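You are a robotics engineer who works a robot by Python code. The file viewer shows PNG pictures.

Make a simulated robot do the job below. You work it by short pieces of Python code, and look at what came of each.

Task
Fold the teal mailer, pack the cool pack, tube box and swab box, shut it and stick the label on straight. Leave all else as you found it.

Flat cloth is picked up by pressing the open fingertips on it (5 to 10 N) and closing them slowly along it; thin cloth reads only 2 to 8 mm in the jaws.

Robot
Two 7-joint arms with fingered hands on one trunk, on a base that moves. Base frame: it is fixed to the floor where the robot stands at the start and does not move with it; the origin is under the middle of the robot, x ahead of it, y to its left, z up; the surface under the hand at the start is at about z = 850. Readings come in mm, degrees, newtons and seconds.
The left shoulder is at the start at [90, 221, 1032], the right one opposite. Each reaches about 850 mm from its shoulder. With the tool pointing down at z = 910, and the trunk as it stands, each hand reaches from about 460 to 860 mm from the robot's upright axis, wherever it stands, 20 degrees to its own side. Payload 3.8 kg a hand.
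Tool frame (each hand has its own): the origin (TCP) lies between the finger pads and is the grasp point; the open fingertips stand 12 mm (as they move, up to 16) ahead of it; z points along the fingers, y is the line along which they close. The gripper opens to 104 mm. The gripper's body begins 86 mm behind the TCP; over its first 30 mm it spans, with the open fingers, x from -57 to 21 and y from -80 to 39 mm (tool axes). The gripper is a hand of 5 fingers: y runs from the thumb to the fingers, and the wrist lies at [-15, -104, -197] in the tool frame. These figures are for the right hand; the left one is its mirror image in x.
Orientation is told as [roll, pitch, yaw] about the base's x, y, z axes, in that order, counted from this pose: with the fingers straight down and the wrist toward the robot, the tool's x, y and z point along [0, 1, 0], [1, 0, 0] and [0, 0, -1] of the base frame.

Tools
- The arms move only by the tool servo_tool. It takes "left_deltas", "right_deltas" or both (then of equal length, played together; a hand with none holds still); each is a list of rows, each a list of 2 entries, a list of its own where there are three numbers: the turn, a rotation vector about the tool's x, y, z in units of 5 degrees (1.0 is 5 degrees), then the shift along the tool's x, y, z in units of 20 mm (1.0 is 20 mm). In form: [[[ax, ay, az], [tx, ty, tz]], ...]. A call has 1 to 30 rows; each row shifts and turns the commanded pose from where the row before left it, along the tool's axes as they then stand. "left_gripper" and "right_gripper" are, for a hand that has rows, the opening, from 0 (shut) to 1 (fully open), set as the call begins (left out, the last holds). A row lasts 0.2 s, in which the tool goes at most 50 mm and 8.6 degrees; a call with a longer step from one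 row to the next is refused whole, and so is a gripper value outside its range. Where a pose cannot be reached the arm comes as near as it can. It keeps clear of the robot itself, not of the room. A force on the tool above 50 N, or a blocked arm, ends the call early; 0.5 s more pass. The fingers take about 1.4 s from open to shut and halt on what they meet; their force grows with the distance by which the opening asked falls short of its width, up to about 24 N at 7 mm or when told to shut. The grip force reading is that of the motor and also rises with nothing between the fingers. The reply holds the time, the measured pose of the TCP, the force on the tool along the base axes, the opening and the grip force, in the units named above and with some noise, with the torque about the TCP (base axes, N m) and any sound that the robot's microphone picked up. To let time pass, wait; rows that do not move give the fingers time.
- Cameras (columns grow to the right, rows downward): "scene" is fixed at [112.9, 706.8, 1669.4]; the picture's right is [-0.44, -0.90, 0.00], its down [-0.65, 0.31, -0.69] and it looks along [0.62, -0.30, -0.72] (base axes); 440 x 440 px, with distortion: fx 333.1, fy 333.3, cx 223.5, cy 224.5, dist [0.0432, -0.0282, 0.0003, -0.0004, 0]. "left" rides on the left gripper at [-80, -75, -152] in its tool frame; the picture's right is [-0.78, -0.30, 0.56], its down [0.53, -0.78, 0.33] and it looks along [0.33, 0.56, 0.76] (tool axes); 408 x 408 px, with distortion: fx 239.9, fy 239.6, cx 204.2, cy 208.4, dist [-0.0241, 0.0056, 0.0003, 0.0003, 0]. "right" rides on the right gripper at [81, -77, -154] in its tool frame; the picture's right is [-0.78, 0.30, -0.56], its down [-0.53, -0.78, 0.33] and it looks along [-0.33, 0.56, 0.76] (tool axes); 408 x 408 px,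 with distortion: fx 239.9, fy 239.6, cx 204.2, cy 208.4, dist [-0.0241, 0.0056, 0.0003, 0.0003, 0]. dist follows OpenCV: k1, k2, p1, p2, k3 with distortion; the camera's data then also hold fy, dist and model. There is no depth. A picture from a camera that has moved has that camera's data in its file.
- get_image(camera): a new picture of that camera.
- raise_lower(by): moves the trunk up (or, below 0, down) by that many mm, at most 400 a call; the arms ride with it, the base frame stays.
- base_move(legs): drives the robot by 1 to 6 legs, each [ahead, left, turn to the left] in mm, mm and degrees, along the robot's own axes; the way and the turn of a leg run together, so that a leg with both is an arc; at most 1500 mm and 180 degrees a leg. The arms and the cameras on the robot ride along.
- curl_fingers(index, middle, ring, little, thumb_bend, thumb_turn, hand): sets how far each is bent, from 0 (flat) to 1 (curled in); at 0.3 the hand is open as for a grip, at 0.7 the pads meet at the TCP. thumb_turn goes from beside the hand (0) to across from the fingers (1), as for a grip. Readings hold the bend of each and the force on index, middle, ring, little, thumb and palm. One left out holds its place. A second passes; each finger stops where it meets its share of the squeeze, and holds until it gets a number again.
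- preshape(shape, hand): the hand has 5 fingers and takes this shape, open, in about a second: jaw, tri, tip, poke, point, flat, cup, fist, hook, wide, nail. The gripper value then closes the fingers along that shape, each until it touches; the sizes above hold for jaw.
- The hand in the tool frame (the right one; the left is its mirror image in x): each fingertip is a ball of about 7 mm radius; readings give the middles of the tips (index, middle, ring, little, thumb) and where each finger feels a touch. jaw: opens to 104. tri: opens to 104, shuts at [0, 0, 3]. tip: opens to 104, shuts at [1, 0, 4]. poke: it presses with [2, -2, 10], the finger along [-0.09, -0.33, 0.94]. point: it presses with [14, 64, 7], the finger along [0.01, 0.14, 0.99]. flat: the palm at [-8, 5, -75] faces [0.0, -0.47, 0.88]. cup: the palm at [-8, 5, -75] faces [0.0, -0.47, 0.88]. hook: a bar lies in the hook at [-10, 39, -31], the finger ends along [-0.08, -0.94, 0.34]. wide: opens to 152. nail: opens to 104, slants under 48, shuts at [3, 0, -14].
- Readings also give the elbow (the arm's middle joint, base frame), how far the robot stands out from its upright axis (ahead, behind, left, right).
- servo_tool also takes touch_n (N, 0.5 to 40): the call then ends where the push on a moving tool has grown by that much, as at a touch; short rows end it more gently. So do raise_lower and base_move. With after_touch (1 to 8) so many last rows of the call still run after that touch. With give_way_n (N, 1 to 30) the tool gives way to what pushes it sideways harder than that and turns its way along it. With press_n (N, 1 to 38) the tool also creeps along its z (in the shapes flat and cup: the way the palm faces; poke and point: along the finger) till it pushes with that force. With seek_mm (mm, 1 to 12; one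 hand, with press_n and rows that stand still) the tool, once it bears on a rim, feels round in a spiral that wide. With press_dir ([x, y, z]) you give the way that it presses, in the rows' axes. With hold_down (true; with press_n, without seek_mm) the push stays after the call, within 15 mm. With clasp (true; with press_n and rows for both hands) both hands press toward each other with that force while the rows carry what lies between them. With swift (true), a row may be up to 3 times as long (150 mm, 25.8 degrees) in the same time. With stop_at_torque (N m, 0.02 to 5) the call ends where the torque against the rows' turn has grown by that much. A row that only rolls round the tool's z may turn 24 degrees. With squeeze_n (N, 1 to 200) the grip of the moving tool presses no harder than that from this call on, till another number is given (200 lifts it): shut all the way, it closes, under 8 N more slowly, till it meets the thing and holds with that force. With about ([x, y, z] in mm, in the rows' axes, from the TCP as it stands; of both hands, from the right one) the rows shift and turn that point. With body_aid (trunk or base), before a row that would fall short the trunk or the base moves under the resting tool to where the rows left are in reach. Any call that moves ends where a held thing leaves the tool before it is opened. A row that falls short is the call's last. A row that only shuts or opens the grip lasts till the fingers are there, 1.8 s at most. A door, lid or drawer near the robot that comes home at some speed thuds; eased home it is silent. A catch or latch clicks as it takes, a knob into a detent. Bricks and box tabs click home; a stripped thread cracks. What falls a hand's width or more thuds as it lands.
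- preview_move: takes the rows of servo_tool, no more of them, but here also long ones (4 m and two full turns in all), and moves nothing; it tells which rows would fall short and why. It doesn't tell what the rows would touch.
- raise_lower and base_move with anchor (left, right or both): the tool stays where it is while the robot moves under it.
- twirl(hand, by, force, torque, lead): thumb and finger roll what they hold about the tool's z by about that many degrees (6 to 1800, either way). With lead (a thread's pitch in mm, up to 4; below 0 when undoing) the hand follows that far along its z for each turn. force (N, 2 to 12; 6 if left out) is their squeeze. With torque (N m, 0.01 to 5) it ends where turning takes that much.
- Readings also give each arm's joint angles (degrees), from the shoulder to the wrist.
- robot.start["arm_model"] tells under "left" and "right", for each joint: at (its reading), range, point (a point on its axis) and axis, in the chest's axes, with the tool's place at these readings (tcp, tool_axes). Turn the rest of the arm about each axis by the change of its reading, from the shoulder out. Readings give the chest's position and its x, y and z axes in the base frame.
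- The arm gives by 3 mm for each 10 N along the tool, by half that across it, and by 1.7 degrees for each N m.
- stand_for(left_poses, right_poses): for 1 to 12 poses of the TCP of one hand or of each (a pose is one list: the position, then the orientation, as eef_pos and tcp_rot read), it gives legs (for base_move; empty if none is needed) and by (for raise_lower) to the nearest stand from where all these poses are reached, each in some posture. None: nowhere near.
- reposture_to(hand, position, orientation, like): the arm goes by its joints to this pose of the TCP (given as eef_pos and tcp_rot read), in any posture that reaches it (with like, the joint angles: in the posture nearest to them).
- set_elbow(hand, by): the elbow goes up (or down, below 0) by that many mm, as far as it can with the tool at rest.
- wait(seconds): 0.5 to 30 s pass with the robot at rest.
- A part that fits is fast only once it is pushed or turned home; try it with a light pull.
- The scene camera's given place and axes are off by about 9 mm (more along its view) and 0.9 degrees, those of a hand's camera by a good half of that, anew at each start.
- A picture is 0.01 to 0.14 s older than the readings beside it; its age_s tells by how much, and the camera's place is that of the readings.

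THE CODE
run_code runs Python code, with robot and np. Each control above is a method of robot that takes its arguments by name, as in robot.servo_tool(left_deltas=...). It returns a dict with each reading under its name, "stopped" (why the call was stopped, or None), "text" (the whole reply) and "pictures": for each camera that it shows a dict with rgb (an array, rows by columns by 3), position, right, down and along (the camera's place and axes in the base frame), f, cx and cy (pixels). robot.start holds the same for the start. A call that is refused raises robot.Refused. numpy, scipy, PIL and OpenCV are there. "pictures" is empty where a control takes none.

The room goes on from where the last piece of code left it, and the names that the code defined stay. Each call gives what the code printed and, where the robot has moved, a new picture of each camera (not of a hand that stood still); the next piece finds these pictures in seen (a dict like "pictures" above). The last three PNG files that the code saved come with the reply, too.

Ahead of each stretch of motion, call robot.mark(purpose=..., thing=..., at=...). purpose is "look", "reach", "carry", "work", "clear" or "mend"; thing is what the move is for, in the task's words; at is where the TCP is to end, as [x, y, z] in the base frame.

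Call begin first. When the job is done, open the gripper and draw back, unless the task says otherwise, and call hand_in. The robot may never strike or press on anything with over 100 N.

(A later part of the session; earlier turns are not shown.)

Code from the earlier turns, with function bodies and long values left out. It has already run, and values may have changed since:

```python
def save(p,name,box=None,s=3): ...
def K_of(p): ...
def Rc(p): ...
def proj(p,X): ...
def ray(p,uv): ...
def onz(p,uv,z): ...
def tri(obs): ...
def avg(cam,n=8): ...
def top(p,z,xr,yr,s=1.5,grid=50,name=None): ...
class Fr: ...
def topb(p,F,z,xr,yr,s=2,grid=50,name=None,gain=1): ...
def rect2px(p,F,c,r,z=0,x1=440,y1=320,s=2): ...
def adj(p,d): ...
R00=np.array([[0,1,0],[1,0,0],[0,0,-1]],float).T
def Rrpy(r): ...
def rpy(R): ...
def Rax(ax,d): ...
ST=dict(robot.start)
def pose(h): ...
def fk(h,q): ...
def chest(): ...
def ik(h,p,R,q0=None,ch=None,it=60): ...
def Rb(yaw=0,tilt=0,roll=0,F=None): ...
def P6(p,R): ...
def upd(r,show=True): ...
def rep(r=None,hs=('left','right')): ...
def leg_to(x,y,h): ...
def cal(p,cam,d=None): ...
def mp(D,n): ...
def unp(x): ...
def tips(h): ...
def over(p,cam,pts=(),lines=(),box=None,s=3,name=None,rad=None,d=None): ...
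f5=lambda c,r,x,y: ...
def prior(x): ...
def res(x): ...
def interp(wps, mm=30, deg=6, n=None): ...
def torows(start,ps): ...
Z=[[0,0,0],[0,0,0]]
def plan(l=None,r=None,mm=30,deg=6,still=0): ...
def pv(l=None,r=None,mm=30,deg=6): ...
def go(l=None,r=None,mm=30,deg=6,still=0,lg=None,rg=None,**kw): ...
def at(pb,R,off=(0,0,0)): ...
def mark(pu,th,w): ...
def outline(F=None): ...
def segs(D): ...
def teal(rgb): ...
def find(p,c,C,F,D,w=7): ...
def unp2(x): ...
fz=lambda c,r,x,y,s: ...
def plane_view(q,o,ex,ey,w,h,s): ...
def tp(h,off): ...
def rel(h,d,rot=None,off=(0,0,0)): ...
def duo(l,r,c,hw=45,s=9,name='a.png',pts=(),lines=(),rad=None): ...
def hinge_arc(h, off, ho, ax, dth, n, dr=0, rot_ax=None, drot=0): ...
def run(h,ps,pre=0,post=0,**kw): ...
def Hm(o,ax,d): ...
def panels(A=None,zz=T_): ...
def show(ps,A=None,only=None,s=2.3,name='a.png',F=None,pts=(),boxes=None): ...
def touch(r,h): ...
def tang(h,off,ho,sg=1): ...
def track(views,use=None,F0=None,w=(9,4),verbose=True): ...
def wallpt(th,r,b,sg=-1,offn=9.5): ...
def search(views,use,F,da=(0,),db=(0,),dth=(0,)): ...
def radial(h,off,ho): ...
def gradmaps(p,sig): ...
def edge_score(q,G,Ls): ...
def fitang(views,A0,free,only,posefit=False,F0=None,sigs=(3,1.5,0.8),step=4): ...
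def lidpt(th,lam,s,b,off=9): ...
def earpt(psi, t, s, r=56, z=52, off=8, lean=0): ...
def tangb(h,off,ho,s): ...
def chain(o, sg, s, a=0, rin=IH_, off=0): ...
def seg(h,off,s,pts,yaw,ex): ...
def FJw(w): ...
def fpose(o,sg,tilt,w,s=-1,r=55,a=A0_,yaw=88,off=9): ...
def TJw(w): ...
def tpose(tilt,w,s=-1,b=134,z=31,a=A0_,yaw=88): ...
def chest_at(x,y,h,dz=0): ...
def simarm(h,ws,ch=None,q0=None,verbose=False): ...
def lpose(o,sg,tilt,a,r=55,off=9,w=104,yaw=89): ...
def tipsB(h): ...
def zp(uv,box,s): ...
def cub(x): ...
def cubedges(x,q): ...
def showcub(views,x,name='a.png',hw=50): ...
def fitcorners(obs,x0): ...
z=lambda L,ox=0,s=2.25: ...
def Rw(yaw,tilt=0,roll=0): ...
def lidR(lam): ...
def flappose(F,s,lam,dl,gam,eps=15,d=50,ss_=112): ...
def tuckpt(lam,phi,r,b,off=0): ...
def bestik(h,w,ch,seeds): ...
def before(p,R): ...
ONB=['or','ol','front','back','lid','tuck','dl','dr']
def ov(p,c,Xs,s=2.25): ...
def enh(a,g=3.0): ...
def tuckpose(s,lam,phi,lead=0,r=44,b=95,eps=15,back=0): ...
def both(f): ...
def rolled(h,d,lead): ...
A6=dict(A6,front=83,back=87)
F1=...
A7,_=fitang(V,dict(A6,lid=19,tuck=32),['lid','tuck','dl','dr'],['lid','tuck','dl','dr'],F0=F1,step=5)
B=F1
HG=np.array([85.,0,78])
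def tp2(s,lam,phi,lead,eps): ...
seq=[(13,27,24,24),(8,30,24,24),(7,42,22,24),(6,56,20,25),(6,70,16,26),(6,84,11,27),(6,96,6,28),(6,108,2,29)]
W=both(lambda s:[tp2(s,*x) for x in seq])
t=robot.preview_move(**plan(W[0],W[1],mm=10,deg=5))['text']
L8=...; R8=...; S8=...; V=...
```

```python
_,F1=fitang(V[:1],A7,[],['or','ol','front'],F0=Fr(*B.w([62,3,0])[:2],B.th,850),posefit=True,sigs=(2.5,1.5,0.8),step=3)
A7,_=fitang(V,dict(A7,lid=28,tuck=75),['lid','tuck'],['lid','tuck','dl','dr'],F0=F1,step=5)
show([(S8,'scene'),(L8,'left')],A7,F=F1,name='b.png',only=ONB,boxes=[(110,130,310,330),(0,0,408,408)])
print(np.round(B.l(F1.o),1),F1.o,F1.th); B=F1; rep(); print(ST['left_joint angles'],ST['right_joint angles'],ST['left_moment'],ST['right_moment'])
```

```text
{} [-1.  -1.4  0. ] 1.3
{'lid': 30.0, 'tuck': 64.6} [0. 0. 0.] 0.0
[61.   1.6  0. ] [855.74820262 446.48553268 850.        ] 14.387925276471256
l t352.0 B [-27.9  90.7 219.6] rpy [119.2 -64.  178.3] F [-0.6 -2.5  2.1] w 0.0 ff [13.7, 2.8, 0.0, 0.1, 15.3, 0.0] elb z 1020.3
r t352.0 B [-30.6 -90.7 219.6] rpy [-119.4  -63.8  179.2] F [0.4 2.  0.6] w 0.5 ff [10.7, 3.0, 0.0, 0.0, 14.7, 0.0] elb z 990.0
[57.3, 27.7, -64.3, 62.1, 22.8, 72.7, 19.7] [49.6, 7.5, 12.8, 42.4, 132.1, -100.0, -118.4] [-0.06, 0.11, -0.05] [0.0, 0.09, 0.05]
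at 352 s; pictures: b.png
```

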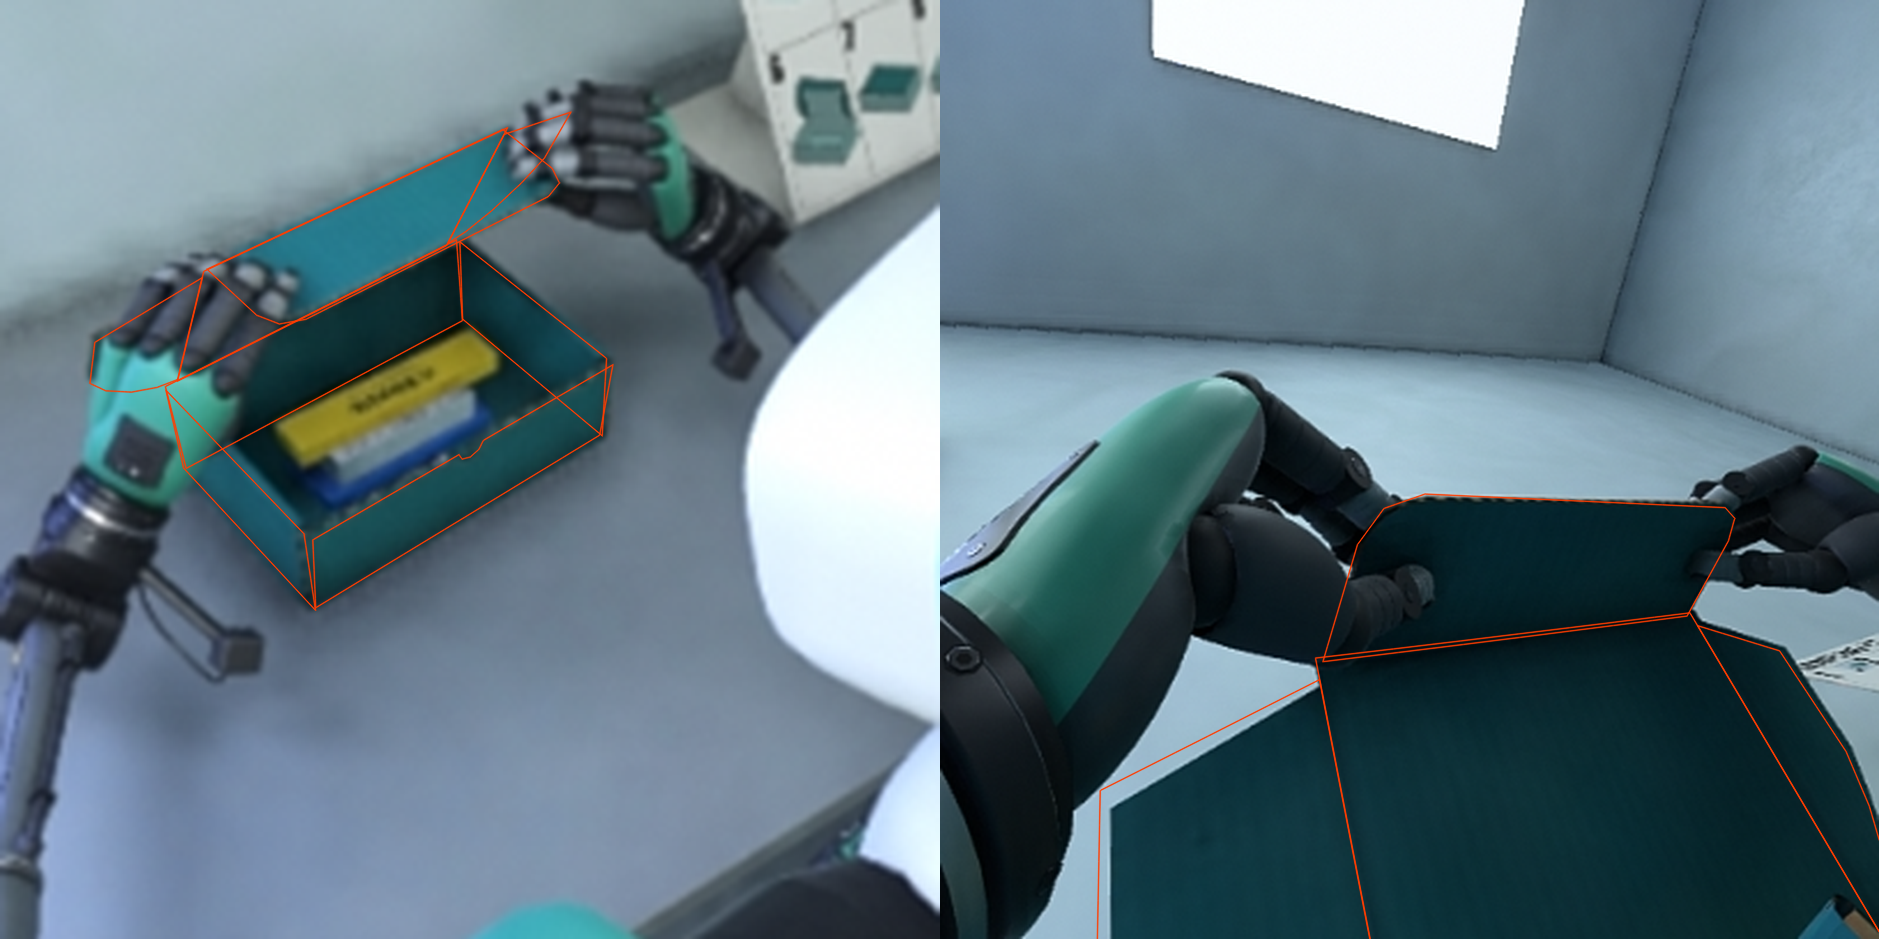

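```python
Bn=Fr(735,460,10.3,850)
def inF(F,w): return (F.w(B.l(w[0])),F.R@B.R.T@w[1])
def Fmix(f): return Fr(*(B.o+(Bn.o-B.o)*f)[:2],B.th+(Bn.th-B.th)*f,850)
seq=[(27,56,14,28,0),(27,46,6,26,0.0),(27,39,2,24,0.1),(28,38,0,24,0.5),(28,38,0,24,1.0)]
W=both(lambda s:[inF(Fmix(x[4]),tp2(s,*x[:4])) for x in seq])
print(np.round(tuckpt(27,66,40.7,0)),simarm('right',W[1]),simarm('left',W[0]))
t=robot.preview_move(**plan(W[0],W[1],mm=12,deg=6))['text']; print(t[:200])
if 'every row' in t:
    mark('mend','teal mailer',W[1][-1])
    r=go(W[0],W[1],mm=12,deg=6); print(touch(r,'left'),touch(r,'right'),ST['left_joint angles'],ST['right_joint angles'])
    L8=avg('left',2); R8=avg('right',2); S8=avg('scene',4); V=[(S8,'scene'),(L8,'left'),(R8,'right')]
    _,F1=fitang(V[:1],A7,[],['or','ol','front'],F0=Fr(*Bn.w([8,0,0])[:2],Bn.th,850),posefit=True,sigs=(2.5,1.5,0.8),step=4)
    A7,_=fitang(V,dict(A7,lid=32,tuck=38),['lid','tuck'],['lid','tuck','dl','dr'],F0=F1,step=5)
    show([(S8,'scene'),(L8,'left')],A7,F=F1,name='b.png',only=ONB,boxes=[(110,130,310,330),(0,0,408,408)])
```

```text
[-28.   0. 218.] [(0, 31, 2), (0, 34, 2), (0, 38, 2), (0, 39, 2), (0, 27, 4)] [(0, 59, 2), (0, 53, 4), (0, 46, 4), (0, 36, 4), (0, 25, 4)]
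every row is in reach
left fingertips at the last pose, as now bent (base frame): [[693.0, 538.0, 1091.0], [702.0, 547.0, 1082.0], [711.0, 560.0, 1074.0], [718.0, 578.0, 1072.0], [689.0, 541.0, 1077.0
  | left joints allow a turn about the tool's z of: [270.0, -20.0]
  | right joints allow a turn about the tool's z of: [30.0, -150.0]
l t356.1 B [-133.7  135.2  235.7] rpy [-65.7 -66.1  -3.9] F [1.2 0.1 2.8] w 0.0 ff [11.5, 3.1, 3.8, 0.1, 14.3, 0.0] elb z 1061.7
r t356.1 B [-146.6  -46.7  236. ] rpy [ 64.7 -66.3  -3.1] F [-2.2  0.2  0.9] w 0.1 ff [4.0, 3.3, 4.6, 0.0, 13.9, 0.0] elb z 902.5
  err left [ 0.4 -0.3  0.4] 0.5
  err right [ 0.5 -1.2  0.7] 0.6
['left_touch: [[-9.9, -1.1, 3.1], [11.7, -2.1, 3.0], [27.2, -3.7, -0.5], -, [1.3, -4.9, 2.8]]'] ['right_touch: [[7.2, -1.2, 3.1], [-9.8, -2.1, 2.9], [-26.5, -3.5, -0.5], -, [-2.3, -4.7, 3.3]]'] [39.3, 63.2, -55.5, 118.6, 53.8, 30.0, 32.3] [5.1, 17.5, 7.0, 115.9, 119.7, -46.6, -53.5]
{} [ 7.3 -0.5  0. ] 0.66
{'lid': 37.3, 'tuck': 24.6} [0. 0. 0.] 0.0
at 356 s; pictures: scene, right, left, b.png
```

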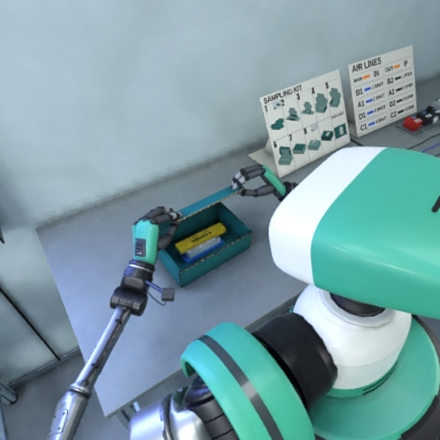

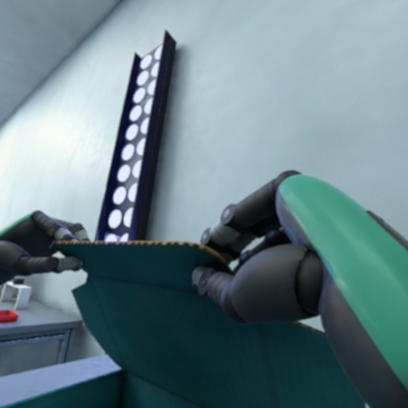

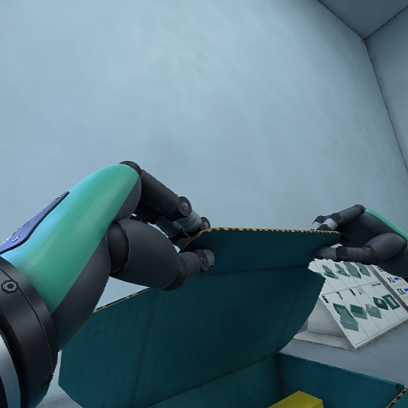

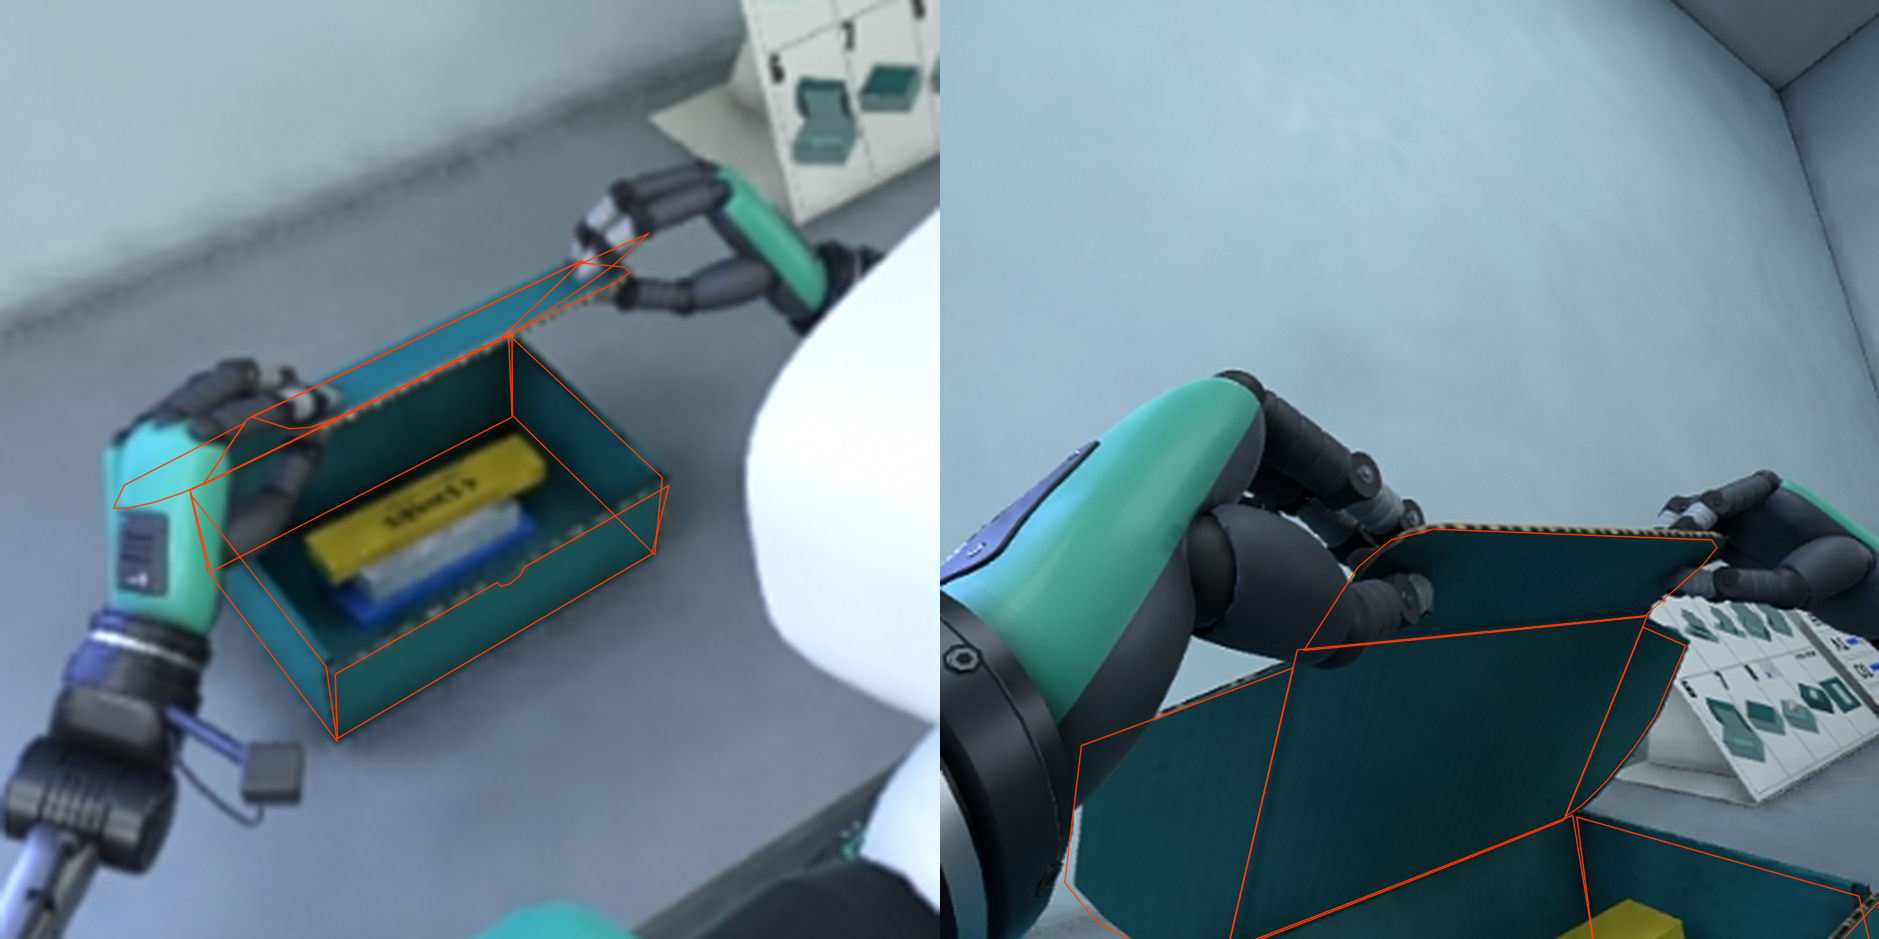

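```python
B=F1; rep()
pr,Rr=pose('right')
Rh=Rb(0,10)
wr1=[(pr,Rr),(pr-Rr[:,2]*55,Rr)]
wr2=[at([-110,-140,200],Rb(0,35,38)),at([-115,-20,150],Rb(0,18,8)),at([-94,45,112],Rh),at([-87,48,62],Rh)]
a1=[(pr,Rr)]*2+interp(wr1,mm=20); a2=interp([wr1[-1]]+wr2,mm=24,deg=6)
l2=interp([pose('left'),tp2(1,22,30,2,24),tp2(1,14,32,4,24)],n=len(a2)-5); l2+=[l2[-1]]*5
rows=dict(right_deltas=torows(pose('right'),a1+a2),left_deltas=torows(pose('left'),[pose('left')]*len(a1)+l2))
print(len(a1),len(a2),simarm('right',a2[::3]))
t=robot.preview_move(**rows)['text']; print(t[:300])
if 'every row' in t:
    mark('reach','teal mailer',wr2[-1])
    r=upd(robot.servo_tool(**rows,right_gripper=0.36)); print(touch(r,'left'),touch(r,'right'),ST['right_joint angles'])
    L8=avg('left',2); R8=avg('right',3); S8=avg('scene',3)
    show([(S8,'scene'),(R8,'right')],dict(A7,lid=17,tuck=32),name='b.png',only=ONB,boxes=[(110,130,310,330),(0,0,408,408)])
```

```text
l t356.1 B [-40.8  91.4 235.7] rpy [-65.7 -66.1  -0.5] F [1.2 0.2 2.8] w 0.0 ff [11.5, 3.1, 3.8, 0.1, 14.3, 0.0] elb z 1061.7
r t356.1 B [-42.8 -90.9 236. ] rpy [ 64.7 -66.3   0.3] F [-2.2  0.   0.9] w 0.1 ff [4.0, 3.3, 4.6, 0.0, 13.9, 0.0] elb z 902.5
5 18 [(0, 21, 4), (0, 7, 4), (19, 1, 4), (44, 1, 4), (4, 1, 4), (0, 7, 6)]
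right hand would fall short: row 12, 13, 14, 15, 16, 17, 18, 19, 20, 21 (row 12: joint 4 at its end (1 is at the shoulder); short by 9.0 mm and 6.0 degrees; another posture of the arm reaches the last pose; with body_aid the robot looks for a place from which the rows are in reach)
left fingertips a
at 356 s; pictures: scene
```

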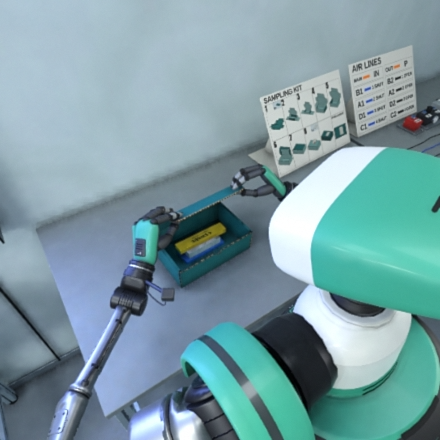

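```python
Rh=Rb(0,-8,0)
wr2=[at([-50,-165,205],Rb(0,25,58)),at([-62,-120,150],Rb(0,-2,36)),at([-72,-25,118],Rb(0,-12,10)),at([-84,42,106],Rh),at([-87,48,62],Rh)]
a2=interp([wr1[-1]]+wr2,mm=24,deg=6.5)
l2=interp([pose('left'),tp2(1,22,30,2,24),tp2(1,13,32,4,24)],n=8); l2+=[l2[-1]]*(len(a2)-8)
rows=dict(right_deltas=torows(pose('right'),a1+a2),left_deltas=torows(pose('left'),[pose('left')]*len(a1)+l2))
print(len(a1),len(a2),simarm('right',a2[::2]))
t=robot.preview_move(**rows)['text']; print(t[:300])
if 'every row' in t:
    mark('reach','teal mailer',wr2[-1])
    r=upd(robot.servo_tool(**rows,right_gripper=0.36)); print(touch(r,'left'),touch(r,'right'),ST['right_joint angles'])
    L8=avg('left',2); R8=avg('right',3); S8=avg('scene',3)
    show([(S8,'scene'),(R8,'right')],dict(A7,lid=16,tuck=32),name='b.png',only=ONB,boxes=[(110,130,310,330),(0,0,408,408)])
```

```text
5 21 [(0, 24, 4), (0, 21, 4), (0, 20, 4), (0, 19, 4), (0, 16, 4), (0, 15, 4), (0, 15, 4), (0, 3, 2), (0, 1, 2), (26, 1, 1), (43, 1, 1)]
every row is in reach
left fingertips at the last pose, as now bent (base frame): [[750.0, 547.0, 1118.0], [761.0, 559.0, 1105.0], [768.0, 571.0, 1096.0], [773.0, 588.0, 1089.0], [747.0, 552.0, 1103.0]]
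right fingertips at the last pose, as now bent (base frame): [[656.0, 500.0, 908.0], [658.0, 484.
  | left joints allow a turn about the tool's z of: [310.0, 0.0]
  | right joints allow a turn about the tool's z of: [80.0, -170.0]
l t362.8 B [ 19.3  91.1 264.6] rpy [-66.3 -49.5  -0.2] F [-0.9 -0.8  3.7] w 0.0 ff [9.2, 3.6, 3.6, 0.0, 14.6, 0.0] elb z 1071.3
r t362.8 B [-89.7  49.9  62.2] rpy [0.2 8.3 0.1] F [1.1 0.7 0.5] w 36.4 ff [0.0, 0.0, 0.0, 0.1, 0.0, 0.1] elb z 1032.2
['left_touch: [[-6.7, -1.6, 3.1], [10.4, -3.3, 2.8], [27.0, -4.0, -1.1], -, [-0.7, -4.7, 3.8]]'] [] [62.6, 23.4, -68.3, 114.8, 35.2, -101.1, 73.3]
at 363 s; pictures: scene, right, left, b.png
```

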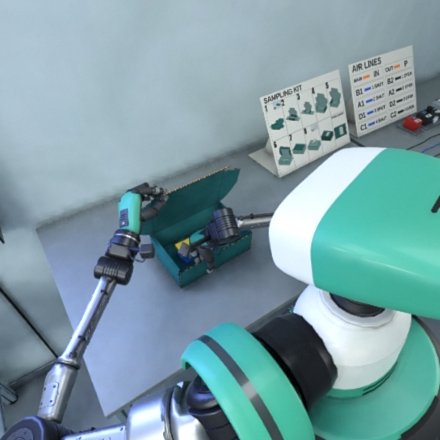

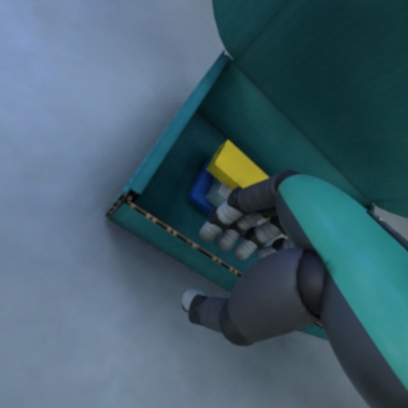

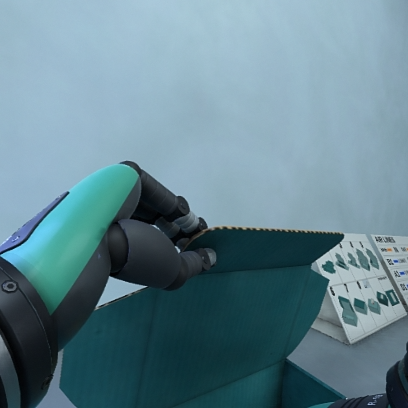

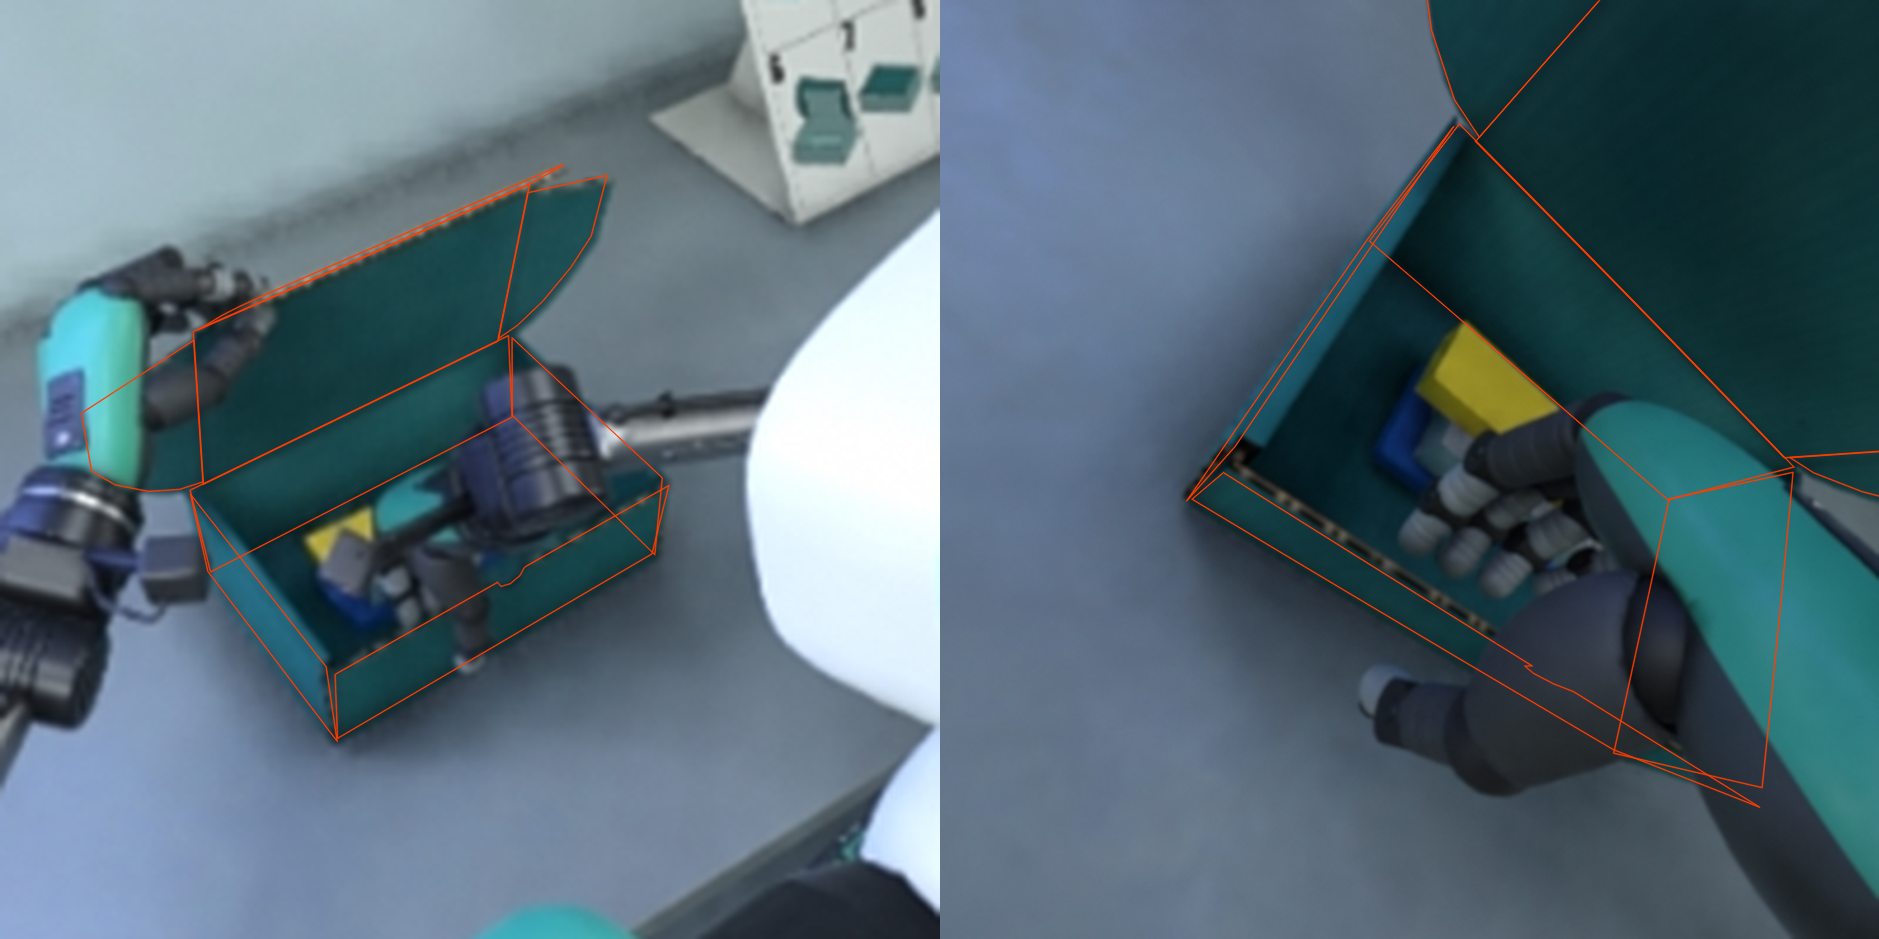

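```python
r=upd(robot.servo_tool(right_deltas=torows(pose('right'),[rel('right',[2,0,0]),rel('right',[4,0,0])])+[Z]*2,right_gripper=0.0,squeeze_n=20)); print(touch(r,'right'))
seq=[(8,42,10,24),(5,56,14,24),(3,70,14,25),(2,84,13,26),(2,98,11,27),(2,112,9,28)]
W=[tp2(1,*x) for x in seq]
print(simarm('left',W))
t=robot.preview_move(**plan(W,None,mm=10,deg=5))['text']; print(t[:200])
if 'every row' in t:
    mark('work','teal mailer',W[-1])
    r=go(W,None,mm=10,deg=5.5,still=2); print(touch(r,'left'),touch(r,'right'),ST['left_joint angles'])
    L8=avg('left',2); R8=avg('right',2); S8=avg('scene',3); V=[(S8,'scene'),(L8,'left'),(R8,'right')]
    A7,_=fitang(V,dict(A7,lid=6,tuck=108,front=87),['lid','tuck'],['lid','tuck','dl','dr'],F0=B,step=5)
    show([(S8,'scene'),(L8,'left')],A7,name='b.png',only=ONB,boxes=[(110,130,310,330),(0,0,408,408)])
```

```text
| left_mean force: [-1.28, -0.74, 4.31]
  | right_mean force: [0.28, -0.06, -0.22]
  | right joints allow a turn about the tool's z of: [80.0, -170.0]
l t364.1 B [ 19.2  91.  264.6] rpy [-66.3 -49.5  -0.2] F [-0.5 -0.1  3.5] w 0.0 ff [9.3, 3.9, 3.7, 0.0, 14.8, 0.0] elb z 1071.3
r t364.1 B [-83.8  49.4  62. ] rpy [0.3 8.2 0.1] F [-1.   0.4  0.3] w 5.6 ff [0.0, 0.1, 0.1, 0.1, 1.1, 0.0] elb z 1036.0
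['right_touch: [-, -, -, -, [0.5, -4.6, 1.4]]']
[(0, 36, 4), (0, 44, 4), (0, 51, 4), (0, 56, 6), (0, 45, 6), (0, 33, 6)]
every row is in reach
left fingertips at the last pose, as now bent (base frame): [[771.0, 553.0, 1066.0], [782.0, 564.0, 1075.0], [791.0, 577.0, 1080.0], [795.0, 595.0, 1085.0], [781.0, 558.0, 1059.0
  | left_mean force: [-2.27, -0.96, 6.18]
  | right_mean force: [0.51, 1.25, 0.94]
  | left joints allow a turn about the tool's z of: [170.0, -150.0]
l t367.5 B [ 39.9  90.1 220.5] rpy [117.9 -57.5 179.8] F [-1.6 -1.1  4.3] w 0.0 ff [11.0, 5.2, 3.9, 0.1, 14.3, 0.0] elb z 1021.6
r t367.5 B [-83.5  49.6  62.1] rpy [0.2 8.3 0.3] F [0.8 0.7 0.5] w 0.0 ff [13.0, 2.2, 5.2, 0.0, 19.3, 0.0] elb z 1036.0
  err left [-2.3 -0.9 -0.2] 0.6
['left_touch: [[-8.5, -1.1, 4.8], [10.5, -1.5, 2.3], [26.0, -3.5, -1.2], -, [0.6, -4.7, 3.8]]'] ['right_touch: [[7.1, -1.2, 5.3], [-10.0, -0.3, 3.8], [-27.8, -2.0, 1.6], -, [-0.3, -4.8, 0.7]]'] [56.8, 32.2, -63.7, 62.9, 19.6, 81.2, 20.6]
{'lid': 6.5, 'tuck': 117.1} [0. 0. 0.] 0.0
at 367 s; pictures: scene, right, left, b.png
```

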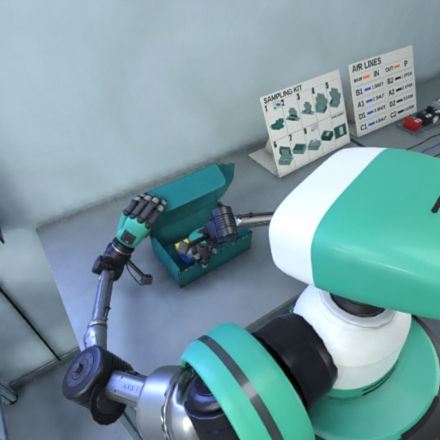

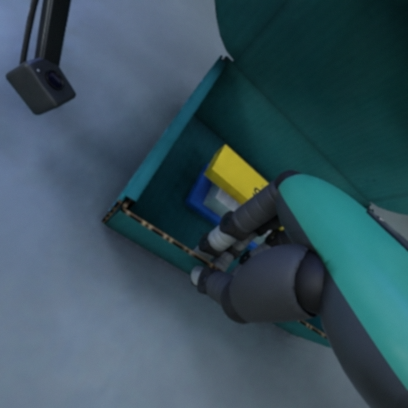

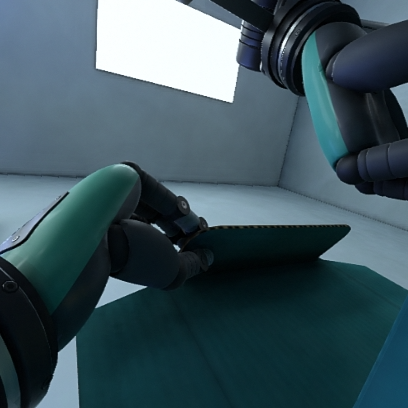

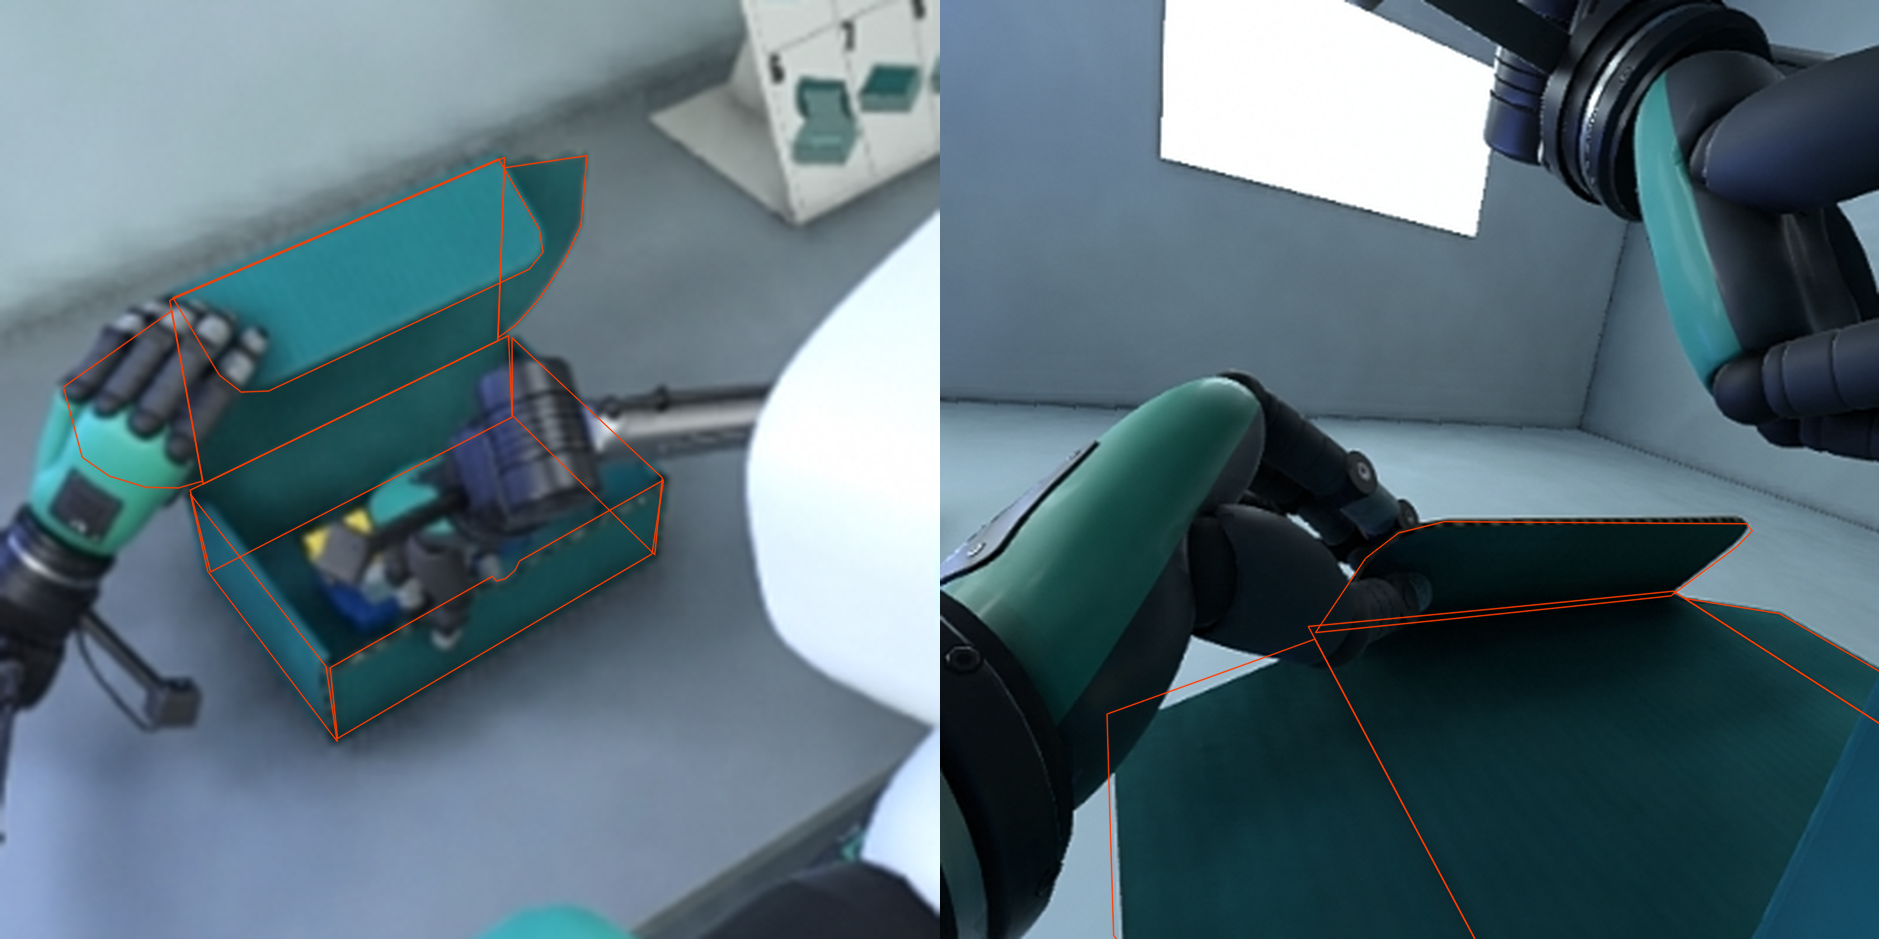

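```python
wrel=[tp2(1,4,95,4,27),tp2(1,9,76,0,26)]
mark('clear','teal mailer',wrel[-1])
r=go(wrel,None,mm=14,deg=8)
pl,Rl=pose('left'); pr,Rr=pose('right')
def prefl(s,lam,back=55):
    pf,Rf=flappose(B,s,lam,0,10); return (pf-Rf[:,2]*back,Rf)
wl=[(pl-Rl[:,2]*50,Rl),at([0,218,238],B.R@lidR(48)@Rax('z',5)@Rax('x',-70)@R00),prefl(1,12)]
wr=[at([-84,42,106],Rh),at([-72,-25,118],Rb(0,-12,10)),at([-62,-120,150],Rb(0,-2,36)),at([-30,-215,190],Rb(-6,8,60)),prefl(-1,12)]
b2=interp([pose('right')]+wr,mm=28,deg=7); b1=interp([pose('left')]+wl,n=len(b2))
rows=dict(left_deltas=[Z]+torows(pose('left'),b1),right_deltas=[Z]+torows(pose('right'),b2))
t=robot.preview_move(**rows)['text']; print(len(b2),t[:300])
if 'every row' in t:
    mark('reach','teal mailer',flappose(B,-1,12,0,10))
    r=upd(robot.servo_tool(**rows,left_gripper=0.38,right_gripper=0.38)); print(ST['left_joint angles'],ST['right_joint angles'])
    L8=avg('left',3); R8=avg('right',3); S8=avg('scene',4); V=[(S8,'scene'),(L8,'left'),(R8,'right')]
    _,F1=fitang(V,A7,[],['or','ol','front','back'],F0=B,posefit=True,sigs=(1.5,0.8),step=3)
    A7,_=fitang(V,dict(A7,lid=15,tuck=72),['lid','tuck','dl','dr'],['lid','tuck','dl','dr'],F0=F1,step=5)
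    show([(L8,'left'),(R8,'right')],A7,F=F1,name='b.png',only=ONB); show([(S8,'scene')],A7,F=F1,name='a.png',boxes=[(110,130,310,330)],only=ONB)
```

```text
| left joints allow a turn about the tool's z of: [250.0, -40.0]
l t368.9 B [ 20.7  91.  238. ] rpy [-63.1 -85.6  -0.5] F [-1.9  0.3  6.7] w 0.0 ff [6.4, 5.4, 7.8, 0.0, 13.7, 0.1] elb z 1040.4
r t368.9 B [-83.7  49.6  61.9] rpy [0.4 8.2 0.3] F [ 1.7 -0.5  0.5] w 0.0 ff [13.8, 1.8, 4.9, 0.1, 18.9, 0.0] elb z 1036.5
  err left [ 1.2  0.9 -1. ] 0.7
15 every row is in reach
left fingertips at the last pose, as now bent (base frame): [[761.0, 681.0, 1052.0], [764.0, 686.0, 1037.0], [765.0, 695.0, 1021.0], [759.0, 708.0, 1009.0], [751.0, 679.0, 1042.0]]
right fingertips at the last pose, as now bent (base frame): [[841.0, 264.0, 1057.0], [845.0, 259
  | left joints allow a turn about the tool's z of: [330.0, -10.0]
  | right joints allow a turn about the tool's z of: [150.0, -100.0]
l t375.6 B [ 49.5 216.2 197.9] rpy [-77.1 -11.3  10. ] F [0.4 0.  0.1] w 36.9 ff [0.0, 0.0, 0.0, 0.1, 0.0, 0.1] elb z 1137.6
r t375.6 B [  50.8 -215.4  201.1] rpy [ 77.  -11.8 -10.1] F [-0.3 -0.  -0.1] w 37.2 ff [0.0, 0.1, 0.1, 0.0, 0.1, 0.1] elb z 955.0
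[67.9, 74.4, -78.4, 105.0, 34.0, 13.6, 116.5] [18.5, 34.9, 8.2, 96.8, 99.8, -50.6, 15.5]
{} [ 0.5 -1.   0. ] -0.38
{'lid': 11.6, 'tuck': 76.4, 'dl': 1.7, 'dr': 0.2} [0. 0. 0.] 0.0
at 376 s; pictures: scene, right, left, b.png, a.png
```

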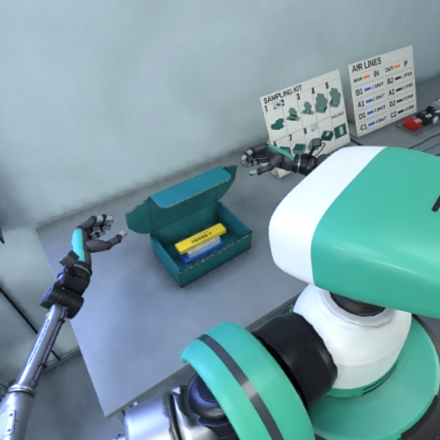

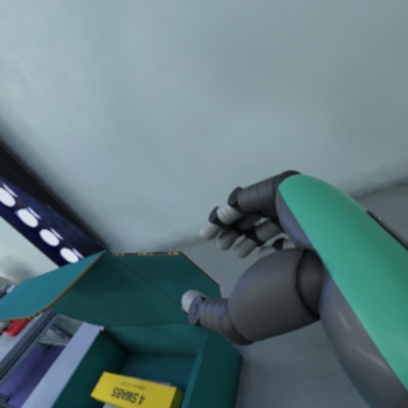

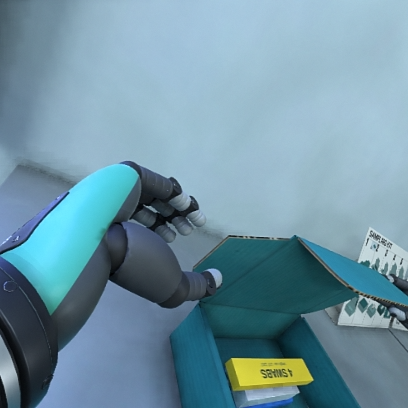

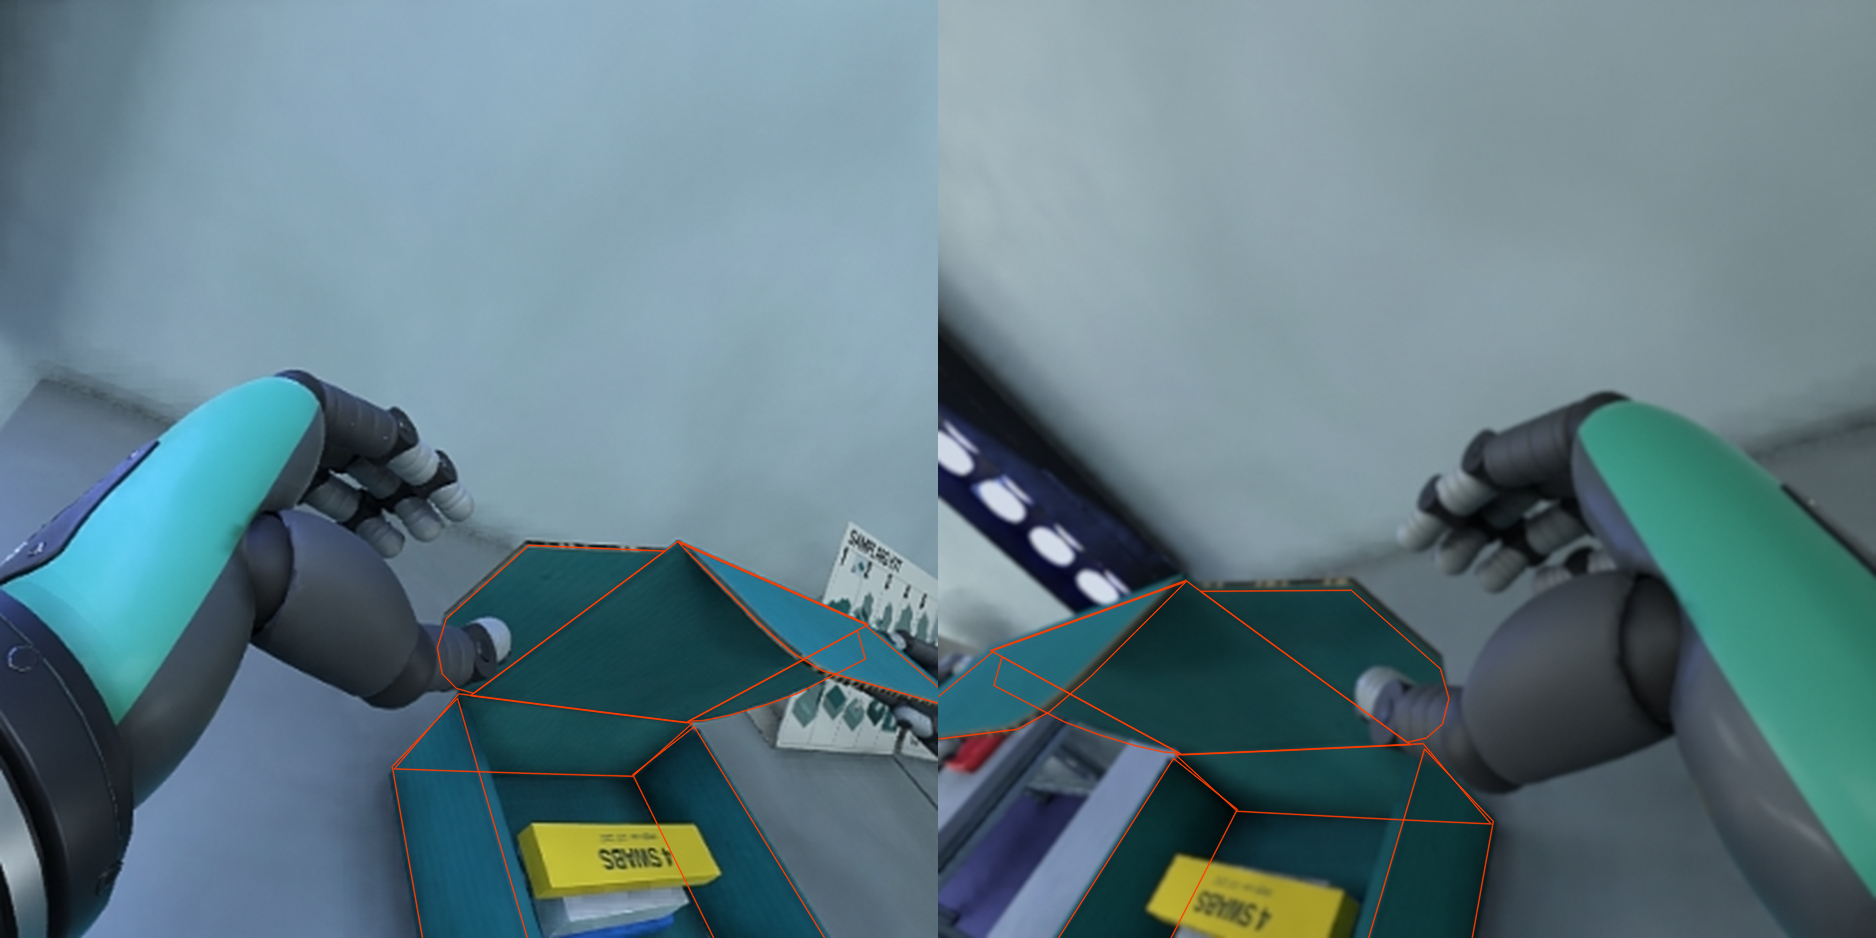

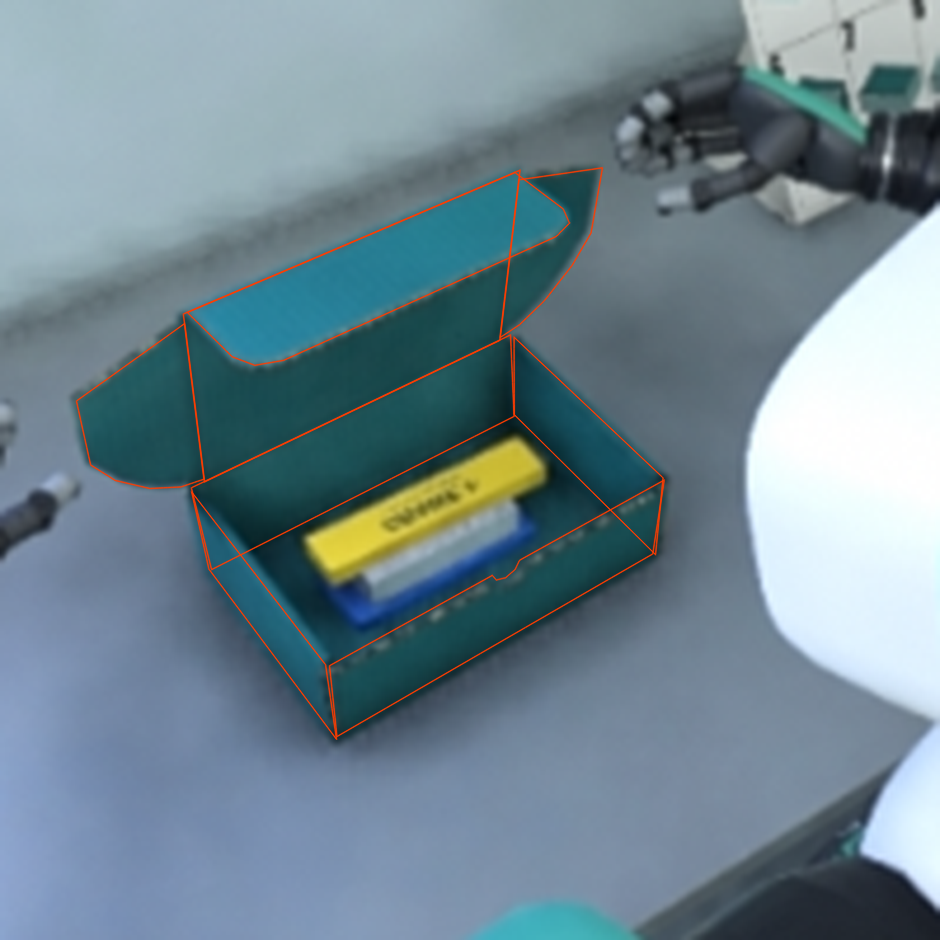

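```python
import inspect, linecache
B=F1
print(B.o,B.th,A7)
rep()
```

```text
[750.88160184 461.35290481 850.        ] 10.579561879592813 {'front': 87, 'back': 87, 'lid': np.float64(11.591568814368827), 'or_': 90, 'sr': 90, 'ir': 90, 'ol': 90, 'sl': 90, 'il': 90, 'efr': 90, 'ebr': 90, 'efl': 90, 'ebl': 90, 'dl': np.float64(1.6782303285526514), 'dr': np.float64(0.18798440233182467), 'tuck': np.float64(76.44468906591263)}
l t375.6 B [ 47.5 217.5 197.9] rpy [-77.1 -11.3  10.4] F [0.4 0.  0.1] w 36.9 ff [0.0, 0.0, 0.0, 0.1, 0.0, 0.1] elb z 1137.6
r t375.6 B [  51.7 -214.1  201.1] rpy [ 77.  -11.8  -9.7] F [-0.3 -0.  -0.1] w 37.2 ff [0.0, 0.1, 0.1, 0.0, 0.1, 0.1] elb z 955.0
at 376 s; pictures: none, as the robot has not moved
```

```python
PS=avg('scene',4); PL=avg('left',4); PR=avg('right',4)
show([(PL,'left'),(PR,'right')],A7,only=ONB,name='a.png')
show([(PS,'scene')],A7,only=ONB,boxes=[(110,130,310,330)],name='b.png')
print(ONB)
print(HG, R00)
```

```text
['or', 'ol', 'front', 'back', 'lid', 'tuck', 'dl', 'dr']
[85.  0. 78.] [[ 0.  1.  0.]
 [ 1.  0.  0.]
 [ 0.  0. -1.]]
at 376 s; pictures: a.png, b.png
```

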